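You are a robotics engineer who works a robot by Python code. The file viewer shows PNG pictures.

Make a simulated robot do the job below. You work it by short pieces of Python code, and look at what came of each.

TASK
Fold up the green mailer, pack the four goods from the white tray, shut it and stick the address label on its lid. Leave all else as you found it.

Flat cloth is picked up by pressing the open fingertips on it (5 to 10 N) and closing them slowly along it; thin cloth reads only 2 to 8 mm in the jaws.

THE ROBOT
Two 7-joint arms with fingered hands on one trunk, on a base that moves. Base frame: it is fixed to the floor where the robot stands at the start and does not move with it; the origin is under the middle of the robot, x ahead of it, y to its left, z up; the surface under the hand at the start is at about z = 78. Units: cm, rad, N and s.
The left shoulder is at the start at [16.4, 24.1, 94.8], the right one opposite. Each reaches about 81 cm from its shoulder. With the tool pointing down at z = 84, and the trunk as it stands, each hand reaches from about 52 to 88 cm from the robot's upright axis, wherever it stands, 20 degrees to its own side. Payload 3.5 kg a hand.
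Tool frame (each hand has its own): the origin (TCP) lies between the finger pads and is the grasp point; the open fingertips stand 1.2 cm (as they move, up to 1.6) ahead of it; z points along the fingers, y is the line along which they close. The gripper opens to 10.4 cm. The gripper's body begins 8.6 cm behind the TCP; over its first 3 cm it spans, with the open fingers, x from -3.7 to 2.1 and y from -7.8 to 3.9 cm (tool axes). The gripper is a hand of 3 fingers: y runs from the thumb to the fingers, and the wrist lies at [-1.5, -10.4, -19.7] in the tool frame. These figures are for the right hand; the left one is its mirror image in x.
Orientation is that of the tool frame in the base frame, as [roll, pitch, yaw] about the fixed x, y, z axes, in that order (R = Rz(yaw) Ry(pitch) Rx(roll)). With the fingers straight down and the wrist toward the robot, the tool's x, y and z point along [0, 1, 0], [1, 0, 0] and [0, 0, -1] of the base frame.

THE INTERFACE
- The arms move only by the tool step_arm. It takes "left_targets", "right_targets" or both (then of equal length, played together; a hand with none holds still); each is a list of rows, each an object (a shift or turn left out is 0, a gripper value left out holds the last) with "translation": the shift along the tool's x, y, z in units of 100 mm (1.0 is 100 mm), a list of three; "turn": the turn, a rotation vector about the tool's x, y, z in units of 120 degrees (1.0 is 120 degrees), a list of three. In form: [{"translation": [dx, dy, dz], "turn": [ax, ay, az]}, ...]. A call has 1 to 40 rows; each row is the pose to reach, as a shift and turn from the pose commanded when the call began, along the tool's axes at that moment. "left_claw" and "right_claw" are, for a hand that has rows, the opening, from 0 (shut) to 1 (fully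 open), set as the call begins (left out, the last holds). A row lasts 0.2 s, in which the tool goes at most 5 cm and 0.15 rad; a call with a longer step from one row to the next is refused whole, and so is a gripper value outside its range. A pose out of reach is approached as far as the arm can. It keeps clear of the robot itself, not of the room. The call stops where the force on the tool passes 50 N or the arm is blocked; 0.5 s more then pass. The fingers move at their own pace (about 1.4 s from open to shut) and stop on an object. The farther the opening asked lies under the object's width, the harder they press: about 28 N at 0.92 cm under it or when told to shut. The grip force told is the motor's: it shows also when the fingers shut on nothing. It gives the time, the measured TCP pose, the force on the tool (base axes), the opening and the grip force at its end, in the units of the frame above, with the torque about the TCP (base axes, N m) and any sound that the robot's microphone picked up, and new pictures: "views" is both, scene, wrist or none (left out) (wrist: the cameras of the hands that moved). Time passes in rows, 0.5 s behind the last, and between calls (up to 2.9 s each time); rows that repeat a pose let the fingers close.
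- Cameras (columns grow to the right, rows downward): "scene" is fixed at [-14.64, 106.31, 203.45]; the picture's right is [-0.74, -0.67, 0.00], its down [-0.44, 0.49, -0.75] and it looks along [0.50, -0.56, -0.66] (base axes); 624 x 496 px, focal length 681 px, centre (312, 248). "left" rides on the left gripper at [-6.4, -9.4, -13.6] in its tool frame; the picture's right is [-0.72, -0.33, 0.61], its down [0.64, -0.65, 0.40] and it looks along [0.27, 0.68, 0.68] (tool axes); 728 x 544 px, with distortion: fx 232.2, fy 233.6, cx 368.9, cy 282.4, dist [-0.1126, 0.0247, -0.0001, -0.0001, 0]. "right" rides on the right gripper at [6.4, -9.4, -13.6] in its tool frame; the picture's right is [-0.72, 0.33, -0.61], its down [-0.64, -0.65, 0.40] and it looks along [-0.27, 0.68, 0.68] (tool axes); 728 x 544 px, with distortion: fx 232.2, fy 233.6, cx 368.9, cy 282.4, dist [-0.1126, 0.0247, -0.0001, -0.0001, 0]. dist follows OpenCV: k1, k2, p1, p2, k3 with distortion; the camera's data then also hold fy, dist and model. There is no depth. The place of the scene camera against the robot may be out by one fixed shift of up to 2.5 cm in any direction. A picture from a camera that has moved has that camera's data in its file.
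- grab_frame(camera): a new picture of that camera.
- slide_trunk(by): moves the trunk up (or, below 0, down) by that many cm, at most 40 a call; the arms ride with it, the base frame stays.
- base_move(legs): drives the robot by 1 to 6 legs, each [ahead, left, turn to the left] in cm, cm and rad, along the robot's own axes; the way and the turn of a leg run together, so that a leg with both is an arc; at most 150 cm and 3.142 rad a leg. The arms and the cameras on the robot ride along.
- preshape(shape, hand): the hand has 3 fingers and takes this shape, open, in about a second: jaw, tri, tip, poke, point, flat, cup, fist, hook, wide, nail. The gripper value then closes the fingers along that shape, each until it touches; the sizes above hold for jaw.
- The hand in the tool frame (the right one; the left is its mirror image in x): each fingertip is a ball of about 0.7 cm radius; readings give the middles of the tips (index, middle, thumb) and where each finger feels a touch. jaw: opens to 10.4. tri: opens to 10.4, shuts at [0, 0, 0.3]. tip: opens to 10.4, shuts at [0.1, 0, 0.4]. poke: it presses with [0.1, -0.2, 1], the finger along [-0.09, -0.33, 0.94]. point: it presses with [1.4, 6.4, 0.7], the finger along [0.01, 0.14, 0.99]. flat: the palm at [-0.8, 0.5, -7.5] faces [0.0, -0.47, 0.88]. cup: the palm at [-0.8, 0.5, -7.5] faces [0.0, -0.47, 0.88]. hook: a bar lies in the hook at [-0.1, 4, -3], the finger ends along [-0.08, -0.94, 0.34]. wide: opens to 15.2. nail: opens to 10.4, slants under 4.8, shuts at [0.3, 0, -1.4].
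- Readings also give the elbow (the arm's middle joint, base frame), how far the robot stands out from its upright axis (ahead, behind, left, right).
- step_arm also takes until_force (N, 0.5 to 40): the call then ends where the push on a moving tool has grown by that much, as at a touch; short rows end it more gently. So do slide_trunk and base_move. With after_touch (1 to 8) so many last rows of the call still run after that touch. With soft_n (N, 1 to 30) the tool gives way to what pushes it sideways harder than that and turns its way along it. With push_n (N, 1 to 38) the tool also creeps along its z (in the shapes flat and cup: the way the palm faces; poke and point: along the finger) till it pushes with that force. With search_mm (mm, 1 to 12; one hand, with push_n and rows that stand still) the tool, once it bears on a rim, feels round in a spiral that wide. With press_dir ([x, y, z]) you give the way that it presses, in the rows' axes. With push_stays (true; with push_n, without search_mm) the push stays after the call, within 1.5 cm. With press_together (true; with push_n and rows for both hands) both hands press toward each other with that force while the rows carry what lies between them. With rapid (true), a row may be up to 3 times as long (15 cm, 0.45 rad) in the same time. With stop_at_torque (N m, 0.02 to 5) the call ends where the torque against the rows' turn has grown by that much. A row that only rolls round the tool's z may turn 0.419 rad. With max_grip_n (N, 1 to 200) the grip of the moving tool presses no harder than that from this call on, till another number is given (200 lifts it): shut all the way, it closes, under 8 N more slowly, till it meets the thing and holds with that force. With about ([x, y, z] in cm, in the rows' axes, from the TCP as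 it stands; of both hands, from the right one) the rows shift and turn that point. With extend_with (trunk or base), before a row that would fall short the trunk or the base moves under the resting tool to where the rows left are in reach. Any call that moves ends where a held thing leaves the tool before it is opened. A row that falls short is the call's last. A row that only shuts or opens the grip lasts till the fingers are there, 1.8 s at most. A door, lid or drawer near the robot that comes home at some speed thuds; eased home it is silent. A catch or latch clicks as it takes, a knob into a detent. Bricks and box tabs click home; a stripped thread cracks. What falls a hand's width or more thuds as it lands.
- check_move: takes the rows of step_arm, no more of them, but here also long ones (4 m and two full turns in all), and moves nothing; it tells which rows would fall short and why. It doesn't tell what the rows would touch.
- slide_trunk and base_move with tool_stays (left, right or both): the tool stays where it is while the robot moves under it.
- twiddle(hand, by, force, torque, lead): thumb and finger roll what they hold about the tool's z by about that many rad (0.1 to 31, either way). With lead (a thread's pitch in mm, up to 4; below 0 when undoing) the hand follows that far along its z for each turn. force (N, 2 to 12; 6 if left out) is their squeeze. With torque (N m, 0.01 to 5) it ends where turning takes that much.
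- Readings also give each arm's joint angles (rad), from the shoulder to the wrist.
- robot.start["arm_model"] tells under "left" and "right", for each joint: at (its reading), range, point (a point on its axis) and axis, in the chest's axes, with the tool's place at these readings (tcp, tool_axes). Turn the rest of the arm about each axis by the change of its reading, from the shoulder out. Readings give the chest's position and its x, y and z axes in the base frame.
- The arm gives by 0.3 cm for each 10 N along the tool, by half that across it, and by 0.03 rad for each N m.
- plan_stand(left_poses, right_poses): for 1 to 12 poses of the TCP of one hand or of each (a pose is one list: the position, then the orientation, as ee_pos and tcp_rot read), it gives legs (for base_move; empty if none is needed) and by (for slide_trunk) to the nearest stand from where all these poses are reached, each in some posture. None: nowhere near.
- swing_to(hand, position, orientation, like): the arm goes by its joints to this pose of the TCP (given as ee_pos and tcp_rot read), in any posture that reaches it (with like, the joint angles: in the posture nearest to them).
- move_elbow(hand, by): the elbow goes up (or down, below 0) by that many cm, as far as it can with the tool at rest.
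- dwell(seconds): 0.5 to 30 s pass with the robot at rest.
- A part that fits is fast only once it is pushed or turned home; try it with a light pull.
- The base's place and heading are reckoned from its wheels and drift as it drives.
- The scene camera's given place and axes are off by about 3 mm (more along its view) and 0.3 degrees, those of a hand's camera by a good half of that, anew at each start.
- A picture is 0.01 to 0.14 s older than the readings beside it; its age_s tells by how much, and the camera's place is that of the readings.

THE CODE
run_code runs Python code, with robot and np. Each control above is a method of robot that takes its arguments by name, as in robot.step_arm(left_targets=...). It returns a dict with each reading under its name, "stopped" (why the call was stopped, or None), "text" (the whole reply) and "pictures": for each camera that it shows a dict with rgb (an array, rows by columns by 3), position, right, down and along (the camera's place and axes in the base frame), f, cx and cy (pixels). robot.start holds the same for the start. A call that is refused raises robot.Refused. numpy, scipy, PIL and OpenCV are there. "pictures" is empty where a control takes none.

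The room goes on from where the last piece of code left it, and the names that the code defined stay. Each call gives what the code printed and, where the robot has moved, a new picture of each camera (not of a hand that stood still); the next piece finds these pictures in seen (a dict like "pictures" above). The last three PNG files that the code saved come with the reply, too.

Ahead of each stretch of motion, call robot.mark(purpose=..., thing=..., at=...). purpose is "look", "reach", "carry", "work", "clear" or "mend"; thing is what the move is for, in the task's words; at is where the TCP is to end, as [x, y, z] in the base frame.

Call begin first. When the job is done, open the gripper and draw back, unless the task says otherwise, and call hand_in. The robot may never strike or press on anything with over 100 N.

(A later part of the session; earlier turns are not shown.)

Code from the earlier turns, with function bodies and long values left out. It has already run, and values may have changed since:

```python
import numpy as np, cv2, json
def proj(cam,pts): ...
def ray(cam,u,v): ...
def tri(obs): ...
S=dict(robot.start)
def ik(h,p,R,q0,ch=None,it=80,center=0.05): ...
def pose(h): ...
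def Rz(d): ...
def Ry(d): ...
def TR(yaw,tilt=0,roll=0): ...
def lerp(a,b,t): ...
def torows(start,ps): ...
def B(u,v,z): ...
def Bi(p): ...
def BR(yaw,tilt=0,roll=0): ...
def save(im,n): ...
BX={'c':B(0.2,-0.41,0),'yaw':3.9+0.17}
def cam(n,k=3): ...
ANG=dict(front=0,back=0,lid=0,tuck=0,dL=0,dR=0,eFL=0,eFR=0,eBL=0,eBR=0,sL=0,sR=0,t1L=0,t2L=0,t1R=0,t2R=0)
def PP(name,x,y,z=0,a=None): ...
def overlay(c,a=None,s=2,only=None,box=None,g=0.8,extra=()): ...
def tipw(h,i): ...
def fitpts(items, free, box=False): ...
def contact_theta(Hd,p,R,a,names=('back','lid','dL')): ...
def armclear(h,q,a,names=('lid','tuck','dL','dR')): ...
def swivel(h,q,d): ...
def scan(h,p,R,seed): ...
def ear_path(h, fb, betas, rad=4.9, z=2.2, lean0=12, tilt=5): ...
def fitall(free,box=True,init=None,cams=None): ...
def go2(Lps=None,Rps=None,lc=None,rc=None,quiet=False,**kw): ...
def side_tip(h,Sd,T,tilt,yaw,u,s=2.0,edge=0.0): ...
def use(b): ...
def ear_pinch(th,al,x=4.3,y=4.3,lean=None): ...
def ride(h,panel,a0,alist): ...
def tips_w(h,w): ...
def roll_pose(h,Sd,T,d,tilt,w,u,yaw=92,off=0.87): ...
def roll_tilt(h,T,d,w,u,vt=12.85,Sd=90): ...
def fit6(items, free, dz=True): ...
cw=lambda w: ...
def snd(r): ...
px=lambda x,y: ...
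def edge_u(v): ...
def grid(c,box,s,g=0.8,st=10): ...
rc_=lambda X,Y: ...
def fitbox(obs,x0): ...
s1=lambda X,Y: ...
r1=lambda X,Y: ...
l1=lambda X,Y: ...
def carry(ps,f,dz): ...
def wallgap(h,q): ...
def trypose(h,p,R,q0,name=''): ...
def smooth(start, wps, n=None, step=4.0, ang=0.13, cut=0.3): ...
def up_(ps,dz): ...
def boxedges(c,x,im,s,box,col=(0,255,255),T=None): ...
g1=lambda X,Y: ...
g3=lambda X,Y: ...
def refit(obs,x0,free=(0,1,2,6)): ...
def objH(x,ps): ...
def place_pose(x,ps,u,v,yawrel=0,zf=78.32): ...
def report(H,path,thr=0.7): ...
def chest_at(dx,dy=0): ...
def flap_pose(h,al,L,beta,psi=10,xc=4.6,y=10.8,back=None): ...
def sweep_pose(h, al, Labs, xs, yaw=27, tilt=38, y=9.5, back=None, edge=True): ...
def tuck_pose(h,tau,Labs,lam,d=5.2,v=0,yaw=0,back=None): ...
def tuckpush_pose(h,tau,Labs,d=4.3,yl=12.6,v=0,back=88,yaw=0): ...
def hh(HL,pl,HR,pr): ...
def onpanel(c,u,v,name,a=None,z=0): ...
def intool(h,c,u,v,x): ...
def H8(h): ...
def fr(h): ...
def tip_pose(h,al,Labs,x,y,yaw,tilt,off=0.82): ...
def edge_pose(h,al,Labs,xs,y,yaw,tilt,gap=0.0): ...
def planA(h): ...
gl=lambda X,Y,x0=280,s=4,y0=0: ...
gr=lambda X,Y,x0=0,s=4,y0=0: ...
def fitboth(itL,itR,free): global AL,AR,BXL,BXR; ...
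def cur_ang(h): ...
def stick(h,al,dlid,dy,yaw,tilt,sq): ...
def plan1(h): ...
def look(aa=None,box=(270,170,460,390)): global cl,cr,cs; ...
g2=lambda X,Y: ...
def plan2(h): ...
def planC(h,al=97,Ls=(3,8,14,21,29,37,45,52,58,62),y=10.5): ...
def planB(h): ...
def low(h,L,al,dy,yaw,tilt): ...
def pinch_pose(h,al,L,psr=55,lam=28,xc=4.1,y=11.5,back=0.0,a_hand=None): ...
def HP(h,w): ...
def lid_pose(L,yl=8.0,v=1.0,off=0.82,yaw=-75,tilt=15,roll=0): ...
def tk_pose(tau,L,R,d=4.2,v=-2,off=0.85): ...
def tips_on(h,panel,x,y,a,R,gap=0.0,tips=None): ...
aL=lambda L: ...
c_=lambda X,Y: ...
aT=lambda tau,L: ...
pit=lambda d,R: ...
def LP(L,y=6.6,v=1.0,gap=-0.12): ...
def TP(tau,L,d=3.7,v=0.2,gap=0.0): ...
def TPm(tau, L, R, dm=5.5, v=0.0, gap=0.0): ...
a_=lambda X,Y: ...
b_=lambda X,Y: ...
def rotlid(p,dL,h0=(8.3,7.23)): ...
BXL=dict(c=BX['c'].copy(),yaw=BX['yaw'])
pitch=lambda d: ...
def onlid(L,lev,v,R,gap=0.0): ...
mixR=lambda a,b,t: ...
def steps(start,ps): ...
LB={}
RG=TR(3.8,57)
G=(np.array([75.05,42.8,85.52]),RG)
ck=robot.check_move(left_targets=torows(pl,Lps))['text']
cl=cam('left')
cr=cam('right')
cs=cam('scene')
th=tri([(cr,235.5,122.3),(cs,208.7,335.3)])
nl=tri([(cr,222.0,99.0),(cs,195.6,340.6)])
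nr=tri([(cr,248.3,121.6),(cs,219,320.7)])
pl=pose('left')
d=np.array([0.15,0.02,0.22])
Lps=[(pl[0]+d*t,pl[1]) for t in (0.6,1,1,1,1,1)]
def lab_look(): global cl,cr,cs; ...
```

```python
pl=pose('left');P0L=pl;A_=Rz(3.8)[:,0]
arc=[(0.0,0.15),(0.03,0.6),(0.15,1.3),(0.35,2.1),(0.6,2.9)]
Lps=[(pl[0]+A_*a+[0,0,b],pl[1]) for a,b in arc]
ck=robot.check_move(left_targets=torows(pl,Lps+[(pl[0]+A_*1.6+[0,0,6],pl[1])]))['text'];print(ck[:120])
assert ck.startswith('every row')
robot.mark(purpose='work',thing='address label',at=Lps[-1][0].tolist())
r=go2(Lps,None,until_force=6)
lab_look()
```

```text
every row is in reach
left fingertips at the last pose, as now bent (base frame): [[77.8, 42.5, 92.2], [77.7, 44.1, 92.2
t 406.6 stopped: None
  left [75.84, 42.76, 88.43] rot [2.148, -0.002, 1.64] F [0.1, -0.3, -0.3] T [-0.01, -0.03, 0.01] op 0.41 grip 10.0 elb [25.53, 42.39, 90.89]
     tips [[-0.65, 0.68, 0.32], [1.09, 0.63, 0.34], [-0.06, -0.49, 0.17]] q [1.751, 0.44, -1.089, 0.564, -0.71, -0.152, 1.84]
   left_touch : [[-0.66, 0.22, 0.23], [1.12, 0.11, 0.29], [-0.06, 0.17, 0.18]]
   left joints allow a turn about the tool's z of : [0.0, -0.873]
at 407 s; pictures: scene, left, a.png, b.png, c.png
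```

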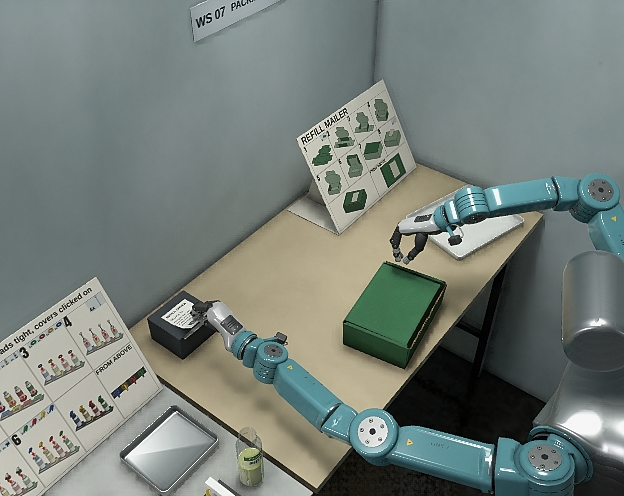

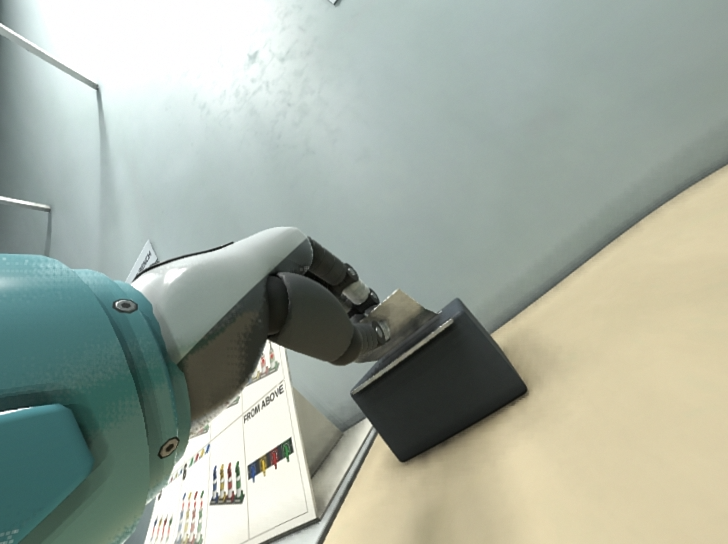

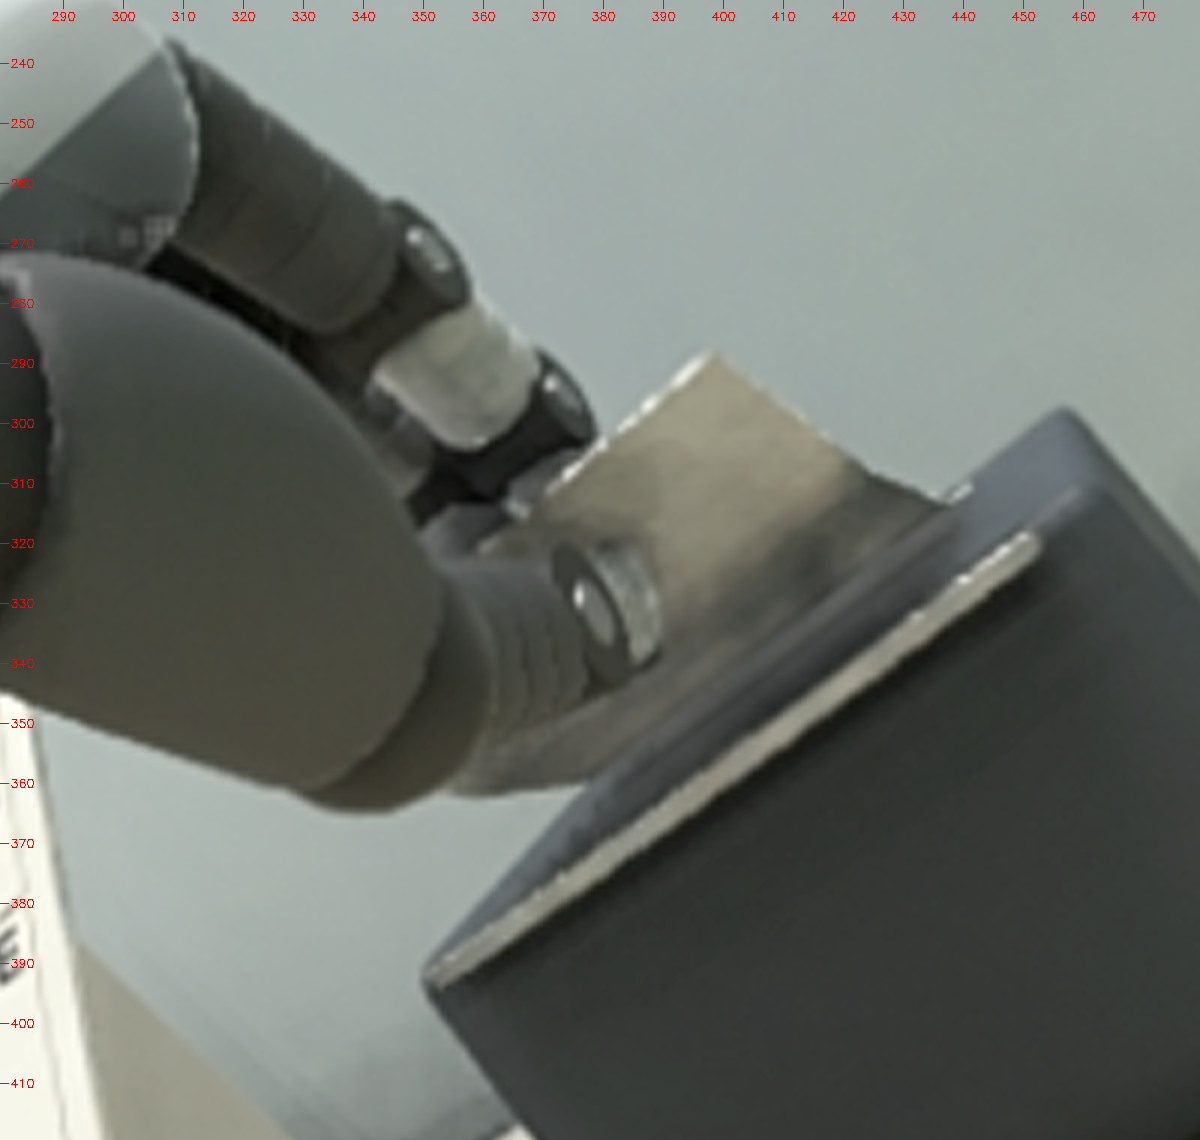

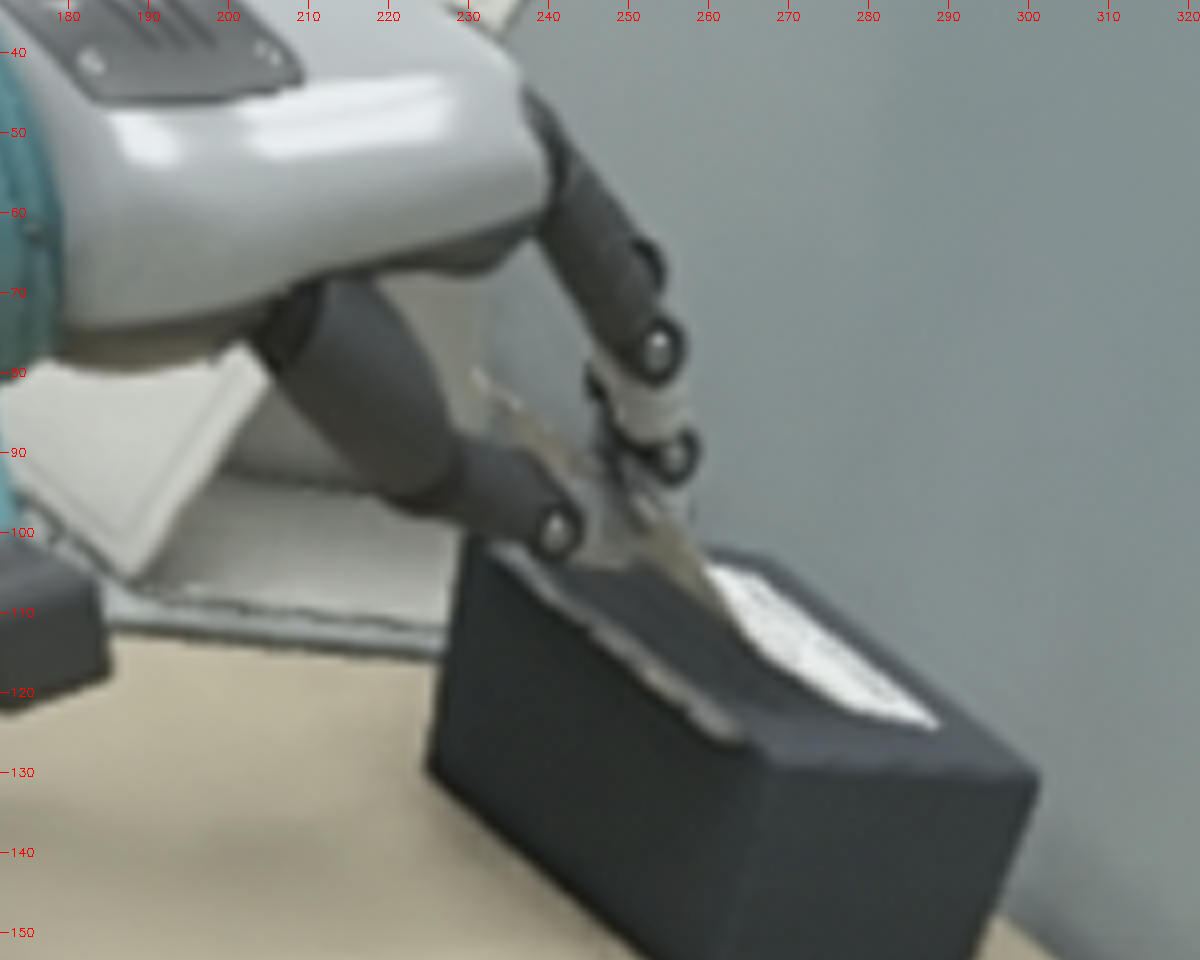

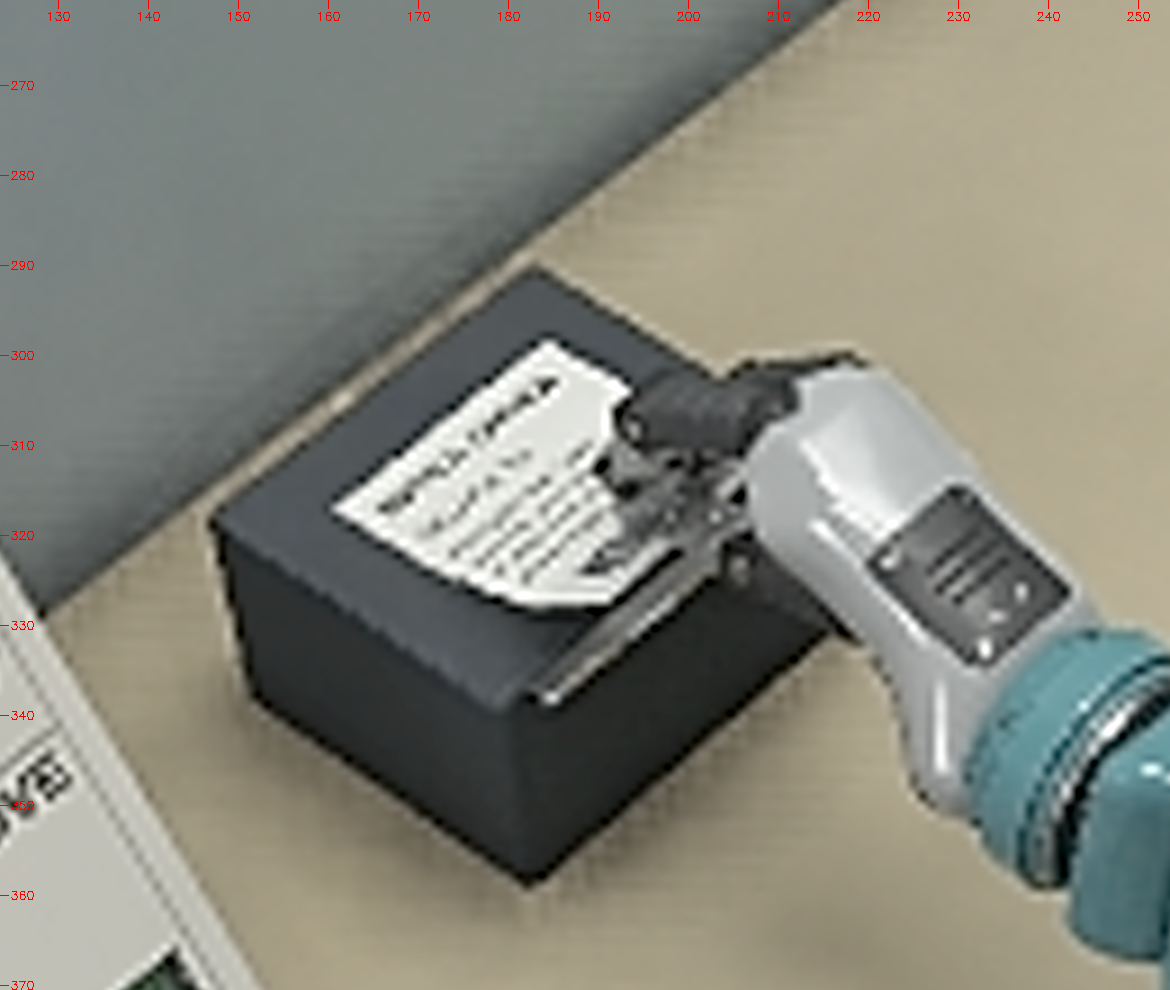

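```python
pl=pose('left')
arc=[(0.3,0.8),(0.65,1.9),(0.95,3.1),(1.1,4.3),(1.0,5.5),(0.6,6.6),(0.0,7.4)]
Lps=[(pl[0]+A_*a+[0,0,b],pl[1]) for a,b in arc]
ck=robot.check_move(left_targets=torows(pl,Lps))['text'];print(ck[:120])
assert ck.startswith('every row')
robot.mark(purpose='work',thing='address label',at=Lps[-1][0].tolist())
r=go2(Lps,None,until_force=5)
lab_look()
```

```text
every row is in reach
left fingertips at the last pose, as now bent (base frame): [[76.5, 42.4, 96.3], [76.4, 44.1, 96.3
t 411.4 stopped: None
  left [75.92, 43.12, 95.95] rot [2.149, 0.001, 1.64] F [0.6, 0.7, -0.8] T [0.01, 0.03, 0.01] op 0.28 grip 9.8 elb [26.16, 41.51, 93.27]
     tips [[-0.64, 0.64, 0.33], [1.09, 0.63, 0.34], [-0.06, -0.49, 0.17]] q [1.815, 0.403, -0.803, 0.574, 0.298, -0.194, 0.569]
   left_touch : [[-0.6, 0.15, 0.17], [1.08, 0.16, 0.32], [-0.06, 0.14, 0.21]]
   left joints allow a turn about the tool's z of : [0.0, -0.698]
at 411 s; pictures: scene, left, a.png, b.png, c.png
```

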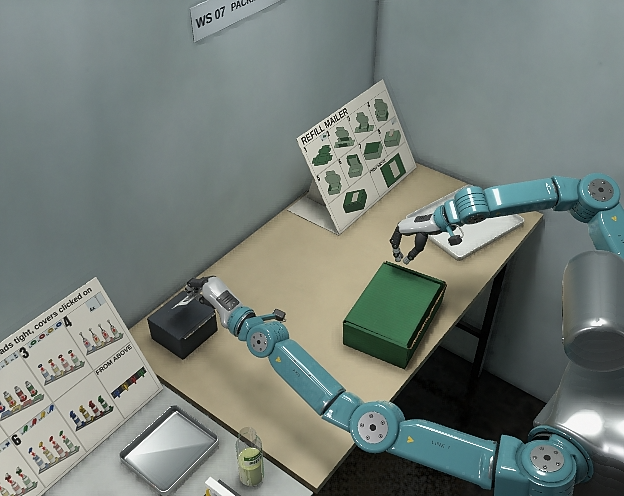

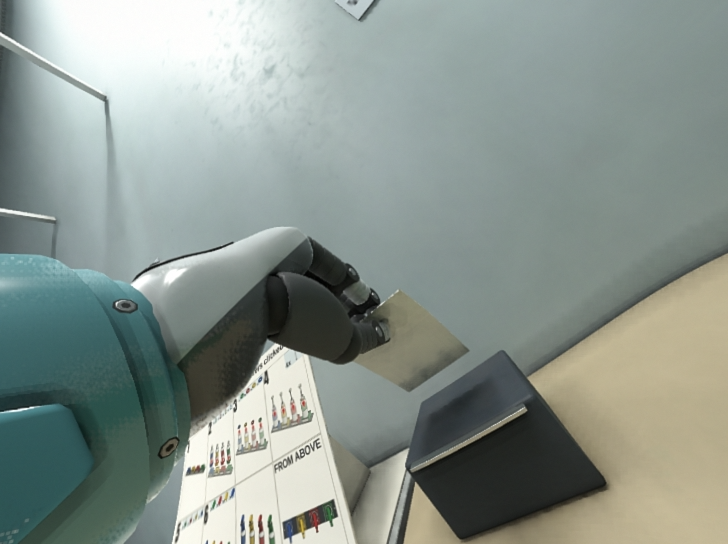

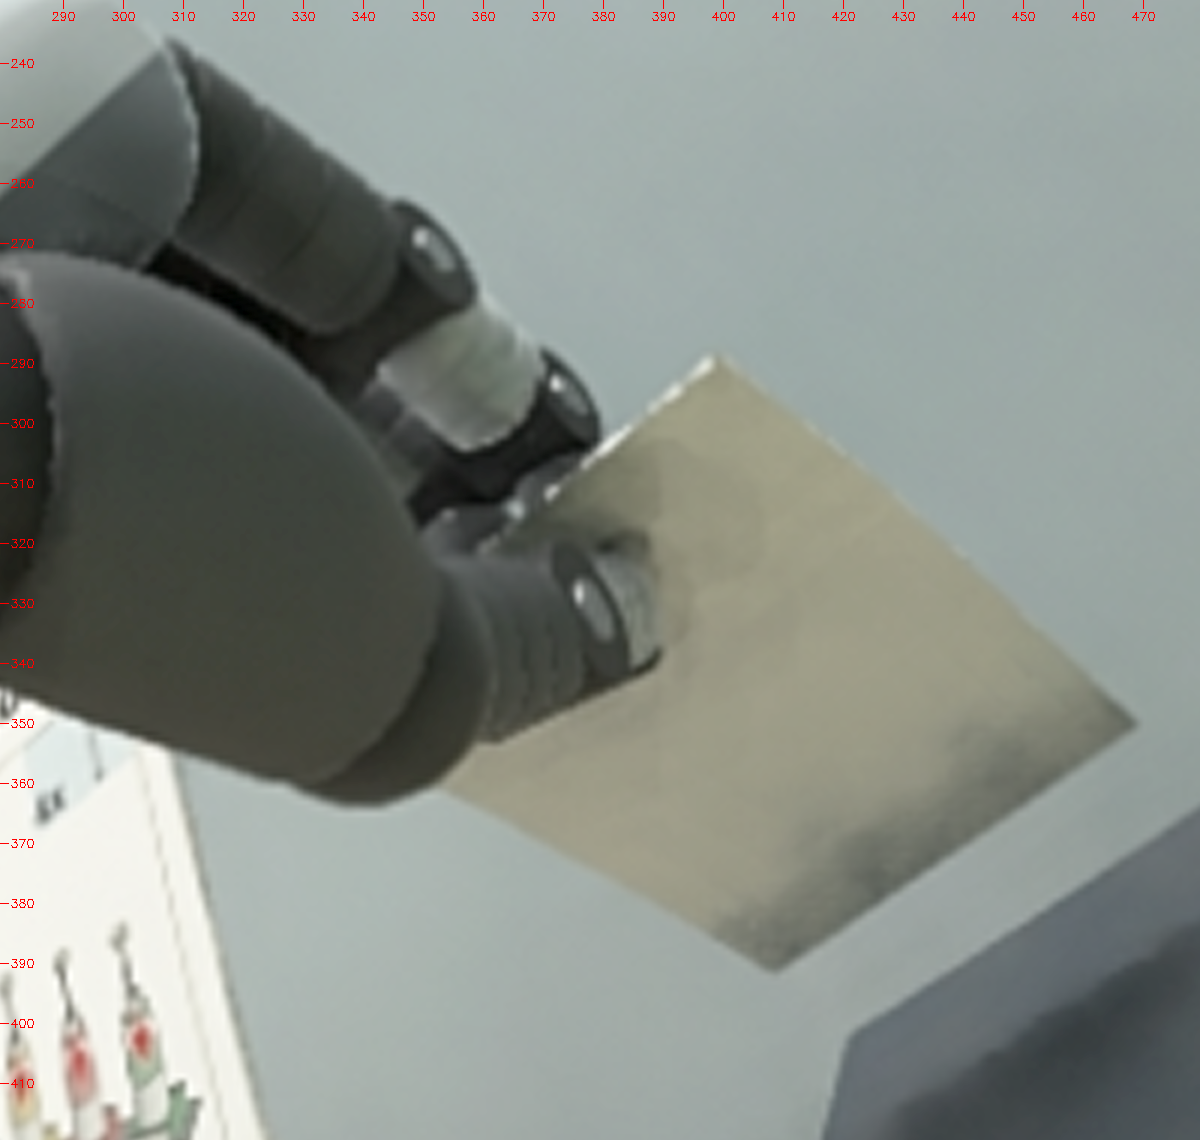

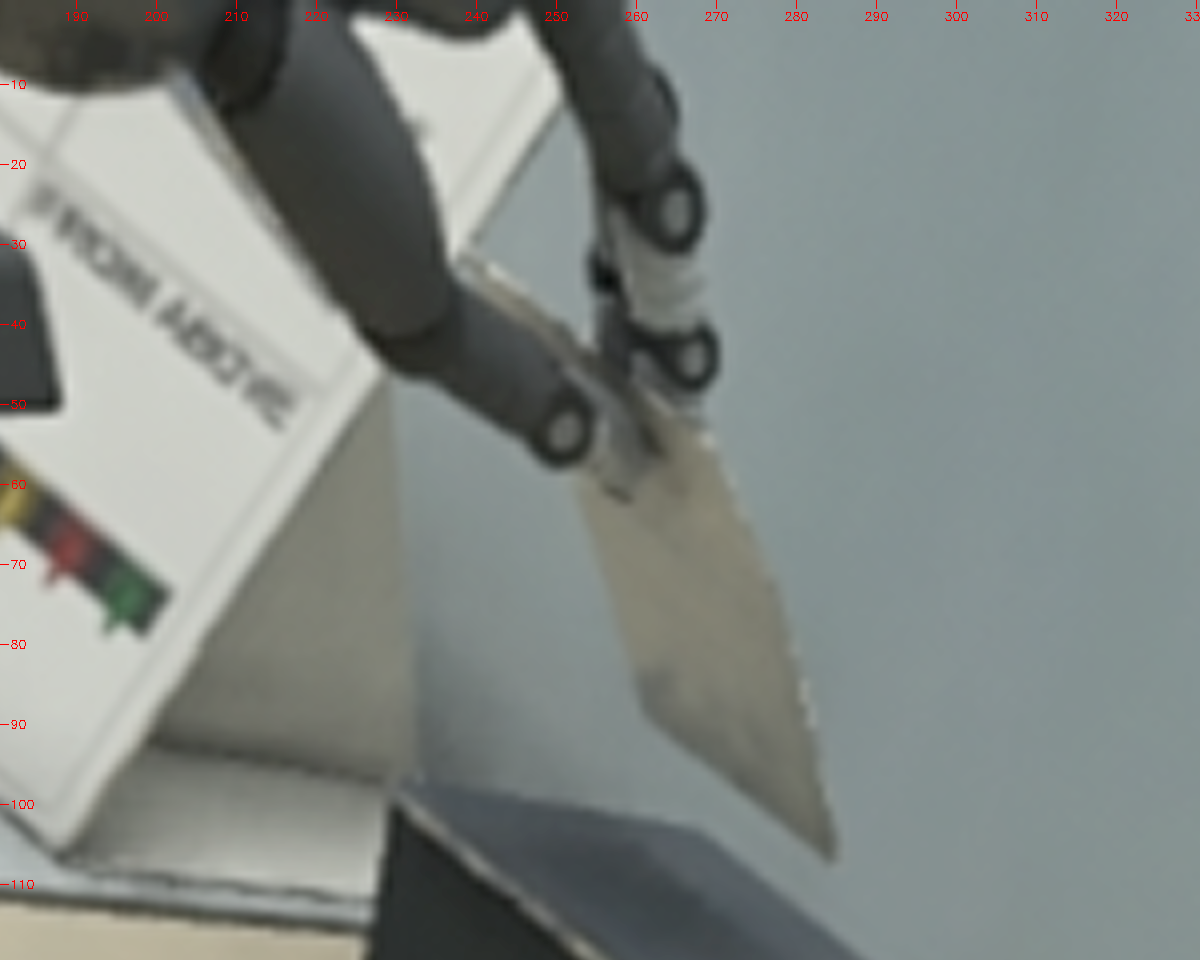

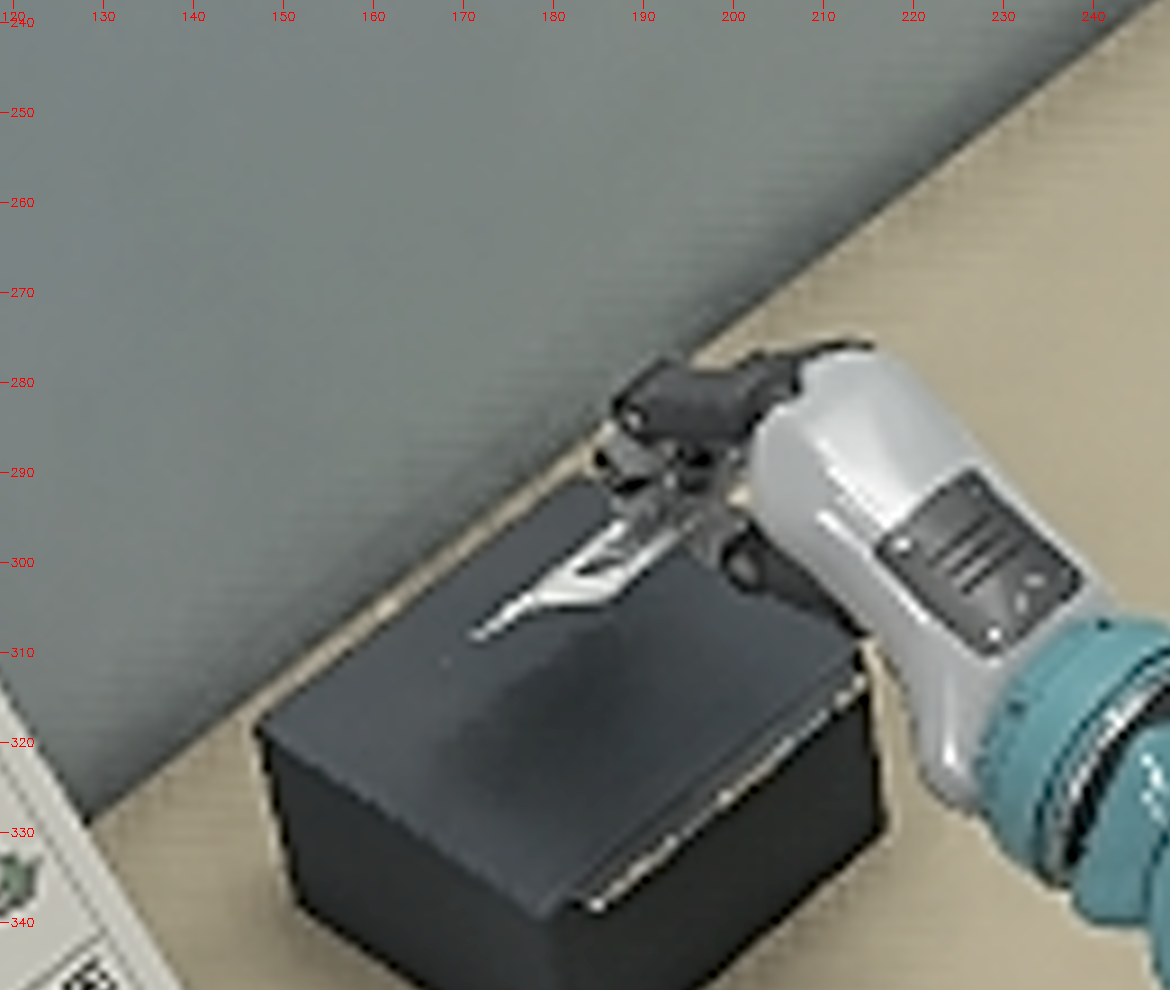

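```python
p,R=pose('left')
ob={'NR':[(cl,399,288.5),(cr,269.5,53.5)],'FR':[(cl,469,350),(cr,284.7,107)],'FL':[(cl,408.8,391.5),(cr,261,88.5)],'NL':[(cs,185.5,304.5),(cr,238,31.5)]}
LT={}
for k,o in ob.items():
    q,e=tri(o);LT[k]=R.T@(q-p);print(k,q.round(2),np.round(e,2),'rel',(Rz(3.8).T@(q-p)).round(2),'tool',LT[k].round(2),proj(cs,q).round(1))
print(np.linalg.norm(LT['FL']-LT['FR']),np.linalg.norm(LT['NR']-LT['FR']),np.linalg.norm(LT['NL']-LT['NR']))
print(tri([(cl,408.8,391.5),(cs,168,311)]))
use(BXL)
save(overlay(cr,s=2.5,only=['lid','front','t1L','t1R']),'a.png');save(grid(cr,(150,170,380,544),3.5,g=0.7),'b.png')
```

```text
NR [75.43 39.49 96.8 ] [0. 0.] rel [-0.73 -3.59  0.85] tool [-3.59  0.3  -1.08] [207.5 283.5]
FR [82.82 39.95 88.76] [0.02 0.02] rel [ 6.68 -3.62 -7.19] tool [-3.63 -2.38  9.51] [188.5 294.2]
FL [82.65 47.65 88.6 ] [0.02 0.02] rel [ 7.01  4.07 -7.35] tool [ 4.06 -2.32  9.9 ] [163.4 312.9]
NL [74.61 46.68 96.37] [0.1 0.1] rel [-1.07  3.63  0.42] tool [ 3.64 -0.22 -1.12] [185.3 304.1]
7.696452330139009 10.930804422910585 7.243622555761956
(array([81.75, 46.98, 89.02]), [0.2158450923934195, 0.21584509239341812])
at 411 s; pictures: a.png, b.png
```

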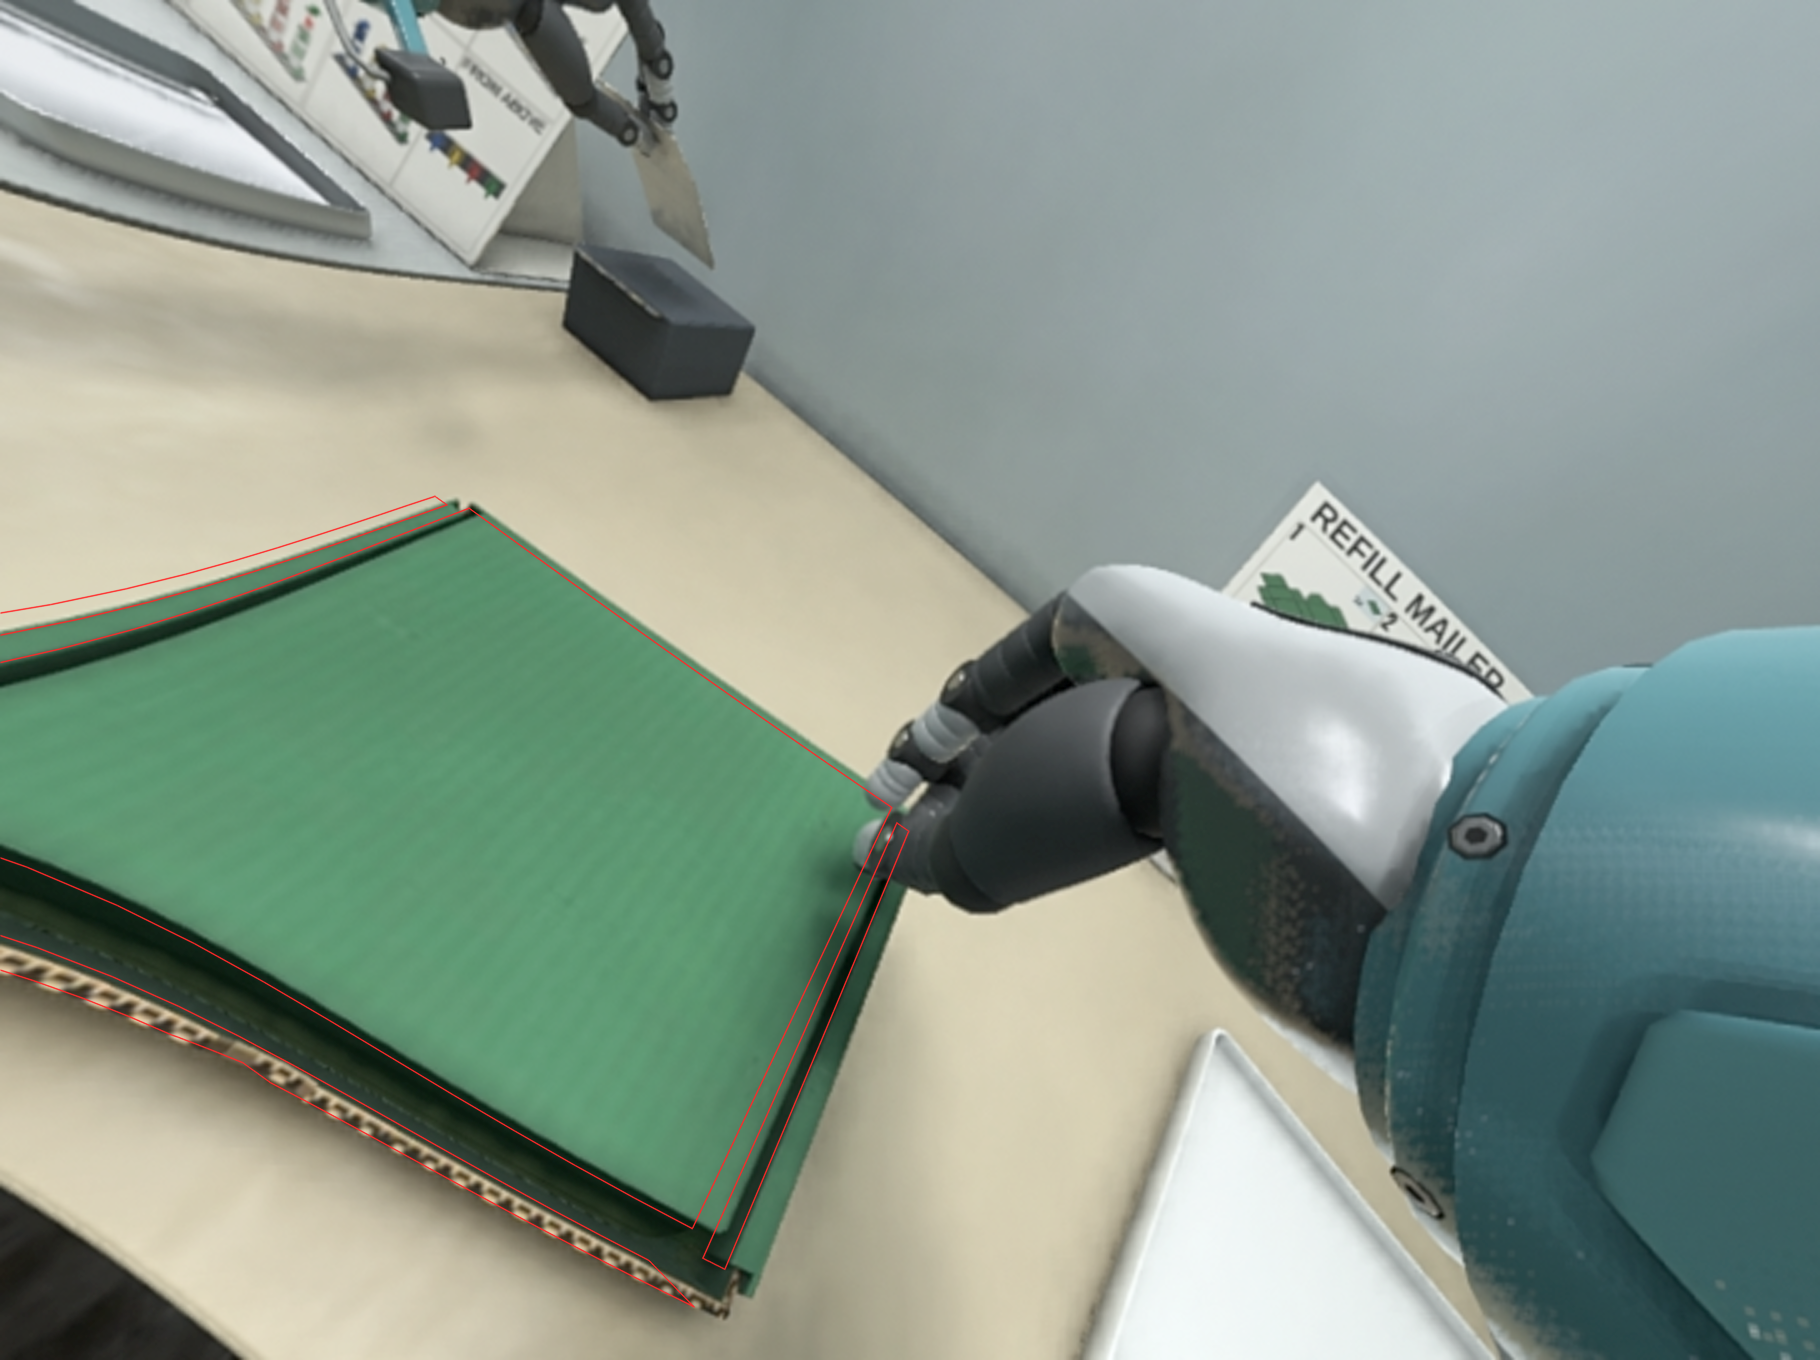

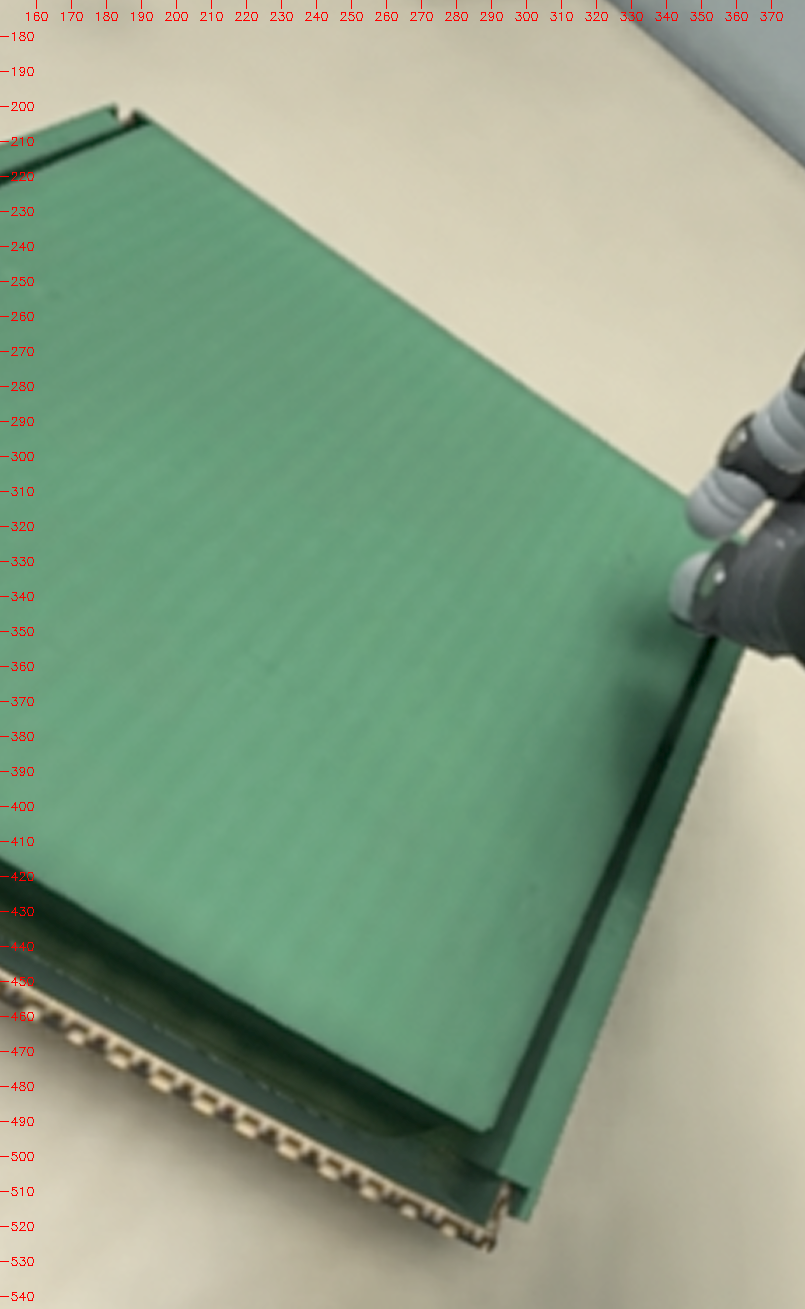

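```python
use(BXL)
items=[(cr,'lid',(0,10.9,-0.1),(192.5,204.7)),(cr,'lid',(15.4,-10.9,-0.1),(290,493)),(cr,'front',(7.25,11.7,-0.1),(290.5,527)),
(cs,'lid',(0,10.9,-0.1),(345.3,319.8)),(cs,'lid',(0,-10.9,-0.1),(385,263)),(cs,'lid',(15.4,-10.9,-0.1),(440,284)),(cs,'lid',(15.4,10.9,-0.1),(406.5,344.7)),(cs,'base',(7.92,11.87,0),(343,343.5)),(cs,'base',(-7.92,11.87,0),(404.8,368.3))]
s=fit6(items,['lid','front'],dz=False);print(s.fun.round(1))
BXL=dict(c=BX['c'].copy(),yaw=BX['yaw']);BXR=dict(c=BX['c'].copy(),yaw=BX['yaw'])
print('L',ANG['lid']-90+ANG['back'],[Bi(PP('lid',x,0,-0.12)).round(2) for x in (0,7.7,15.4)])
pl=pose('left');pr=pose('right');RP=BR(0,57);uc=Bi(PP('lid',7.7,0))[0];zl=7.3
hov=(B(uc+5.7-6.85,-0.2,zl+7.3+2.0),RP)
Lps=smooth(pl,[(np.array([66,33,97.]),lerp(pl,hov,0.3)[1]),(np.array([50,13,96.5]),lerp(pl,hov,0.85)[1]),hov],n=18)
lay=[(B(uc+5.7-a,-0.2,zl+b),RP) for a,b in ((6.85,7.3),(7.6,6.3),(8.3,5.1),(8.85,3.9),(9.35,2.7))]
HL=HP('left',1.3);HR=HP('right',1.6)
print(steps(pl,Lps),min(hh(HL,a,HR,pr) for a in Lps+lay))
print(robot.check_move(left_targets=torows(pl,Lps+lay))['text'][:300])
for yw,tl,rl in ((15,8,10),(25,5,10),(33,5,10),(33,0,5),(25,-5,10)):
    R=TR(yw,tl,rl);print(yw,tl,rl,[round(hh(HL,lay[-1],HR,(B(u,0,zl+1.2),R)),1) for u in (4.8,3,1.5)],ik('right',B(4.8,0,zl+1.2),R,S['right_joint angles'],center=0)[0].round(2),ik('right',B(-4.5,3,zl+1.2),R,S['right_joint angles'],center=0)[0].round(2))
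```

```text
{'lid': np.float64(94.7), 'front': np.float64(85.5)} [46.82  6.32 78.2 ] 14.0 rms 1.0
[-0.9  1.3 -1.   0.2 -0.1 -0.  -0.2 -1.6 -2.7 -0.8 -0.8 -0.3 -0.3 -1.2  0.5 -1.2  0.2 -1.5  0. ]
L 92.18302196784806 [array([ 8.23, -0.  ,  7.35]), array([ 0.54, -0.  ,  7.06]), array([-7.16, -0.  ,  6.77])]
(np.float64(2.92), 0.011) 2.3165321659595612
every row is in reach
left fingertips at the last pose, as now bent (base frame): [[44.6, 4.7, 88.4], [44.2, 6.4, 88.5], [43.7, 5.1, 87.5]]
15 8 10 [np.float64(2.4), np.float64(0.7), np.float64(-0.7)] [ 2.46  0.3  -2.    1.5  -1.69  0.74 -2.  ] [ 2.6   0.39 -2.01  1.93 -1.89  0.84 -1.6 ]
25 5 10 [np.float64(2.8), np.float64(1.1), np.float64(-0.3)] [ 2.38  0.32 -1.91  1.38 -1.47  0.76 -2.41] [ 2.54  0.43 -1.97  1.85 -1.69  0.76 -1.96]
33 5 10 [np.float64(2.9), np.float64(1.3), np.float64(-0.1)] [ 2.33  0.34 -1.85  1.32 -1.34  0.77 -2.69] [ 2.49  0.46 -1.92  1.8  -1.58  0.72 -2.22]
33 0 5 [np.float64(3.2), np.float64(1.5), np.float64(0.1)] [ 2.36  0.25 -1.87  1.23 -1.32  0.89 -2.72] [ 2.51  0.38 -1.92  1.73 -1.5   0.84 -2.29]
25 -5 10 [np.float64(3.5), np.float64(1.8), np.float64(0.3)] [ 2.36  0.21 -1.88  1.14 -1.24  0.97 -2.62] [ 2.5   0.36 -1.91  1.67 -1.41  0.91 -2.21]
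at 411 s; pictures: scene
```

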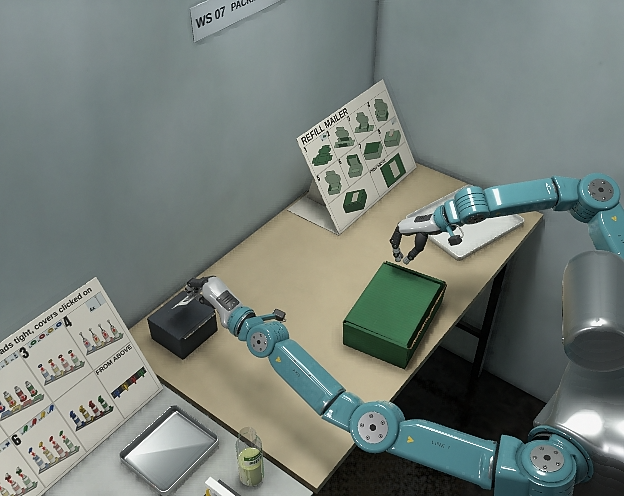

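```python
RS=TR(28,0,6);w2=(B(5.2,-9.0,11.5),RS)
Rps=smooth(pr,[w2],n=8);Rps+=[Rps[-1]]*(len(Lps)-8)
gaps=[round(hh(HL,a,HR,b),1) for a,b in zip(Lps,Rps)]+[round(hh(HL,a,HR,w2),1) for a in lay];print(gaps)
print([(p-np.array([0,0,7.3]))[2].round(1) for p,_ in Lps])
ck=robot.check_move(left_targets=torows(pl,Lps),right_targets=torows(pr,Rps))['text'];print(ck[:200])
assert ck.startswith('every row') and min(gaps)>2.5
robot.mark(purpose='carry',thing='address label',at=hov[0].tolist())
r=go2(Lps,Rps)
def lid_look(extra=()):
    global cl,cr,cs
    cl=cam('left');cr=cam('right');cs=cam('scene')
    ex=[PP('lid',7.7+a*5.7,b*3.82,-0.12) for a in(-1,1) for b in(-1,1)]+list(extra)
    save(overlay(cl,s=2.2,only=['lid'],extra=ex),'a.png');save(overlay(cr,s=2.2,only=['lid'],extra=ex),'b.png')
    save(overlay(cs,s=8,only=['lid'],extra=ex,box=(320,225,480,385)),'c.png')
p,R=pose('left');lid_look([p+R@v for v in LT.values()])
```

```text
[np.float64(32.3), np.float64(30.1), np.float64(27.6), np.float64(25.3), np.float64(23.2), np.float64(21.3), np.float64(19.6), np.float64(17.5), np.float64(15.2), np.float64(13.1), np.float64(11.2), np.float64(9.8), np.float64(8.9), np.float64(8.7), np.float64(7.1), np.float64(5.1), np.float64(3.7), np.float64(3.2), np.float64(4.4), np.float64(5.2), np.float64(6.2), np.float64(7.3), np.float64(8.4)]
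[np.float64(88.7), np.float64(88.9), np.float64(89.1), np.float64(89.3), np.float64(89.5), np.float64(89.6), np.float64(89.6), np.float64(89.6), np.float64(89.5), np.float64(89.4), np.float64(89.4), np.float64(89.3), np.float64(89.2), np.float64(89.0), np.float64(88.7), np.float64(88.2), np.float64(87.7), np.float64(87.5)]
every row is in reach
left fingertips at the last pose, as now bent (base frame): [[47.0, 5.3, 95.0], [46.6, 7.0, 95.1], [46.2, 5.7, 94.1]]
right fingertips at the last pose, as now bent (base frame):
t 415.4 stopped: None
  left [46.53, 5.64, 94.93] rot [2.148, 0.004, 1.813] F [0.5, 0.4, -0.4] T [0.0, -0.01, 0.04] op 0.19 grip 9.6 elb [24.88, 26.74, 84.18]
     tips [[-0.64, 0.64, 0.33], [1.12, 0.62, 0.35], [-0.06, -0.49, 0.17]] q [1.532, -0.08, -1.148, 1.81, -0.627, -1.857, 1.012]
  right [54.26, -1.17, 89.62] rot [-3.141, -0.109, 2.059] F [0.2, 0.0, 0.2] T [0.03, 0.04, 0.02] op 0.17 grip 0.1 elb [23.96, -25.71, 106.24]
     tips [[0.54, 0.87, 0.44], [-1.12, 0.94, 0.41], [0.06, -0.89, 0.29]] q [2.372, 0.396, -1.824, 1.162, -1.269, 0.983, -2.85]
   left_touch : [[-0.61, -0.04, 0.29], [1.14, 0.1, 0.3], [0.02, -0.01, 0.13]]
   left joints allow a turn about the tool's z of : [4.189, -0.698]
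   right joints allow a turn about the tool's z of : [1.571, 0.0]
at 415 s; pictures: scene, right, left, a.png, b.png, c.png
```

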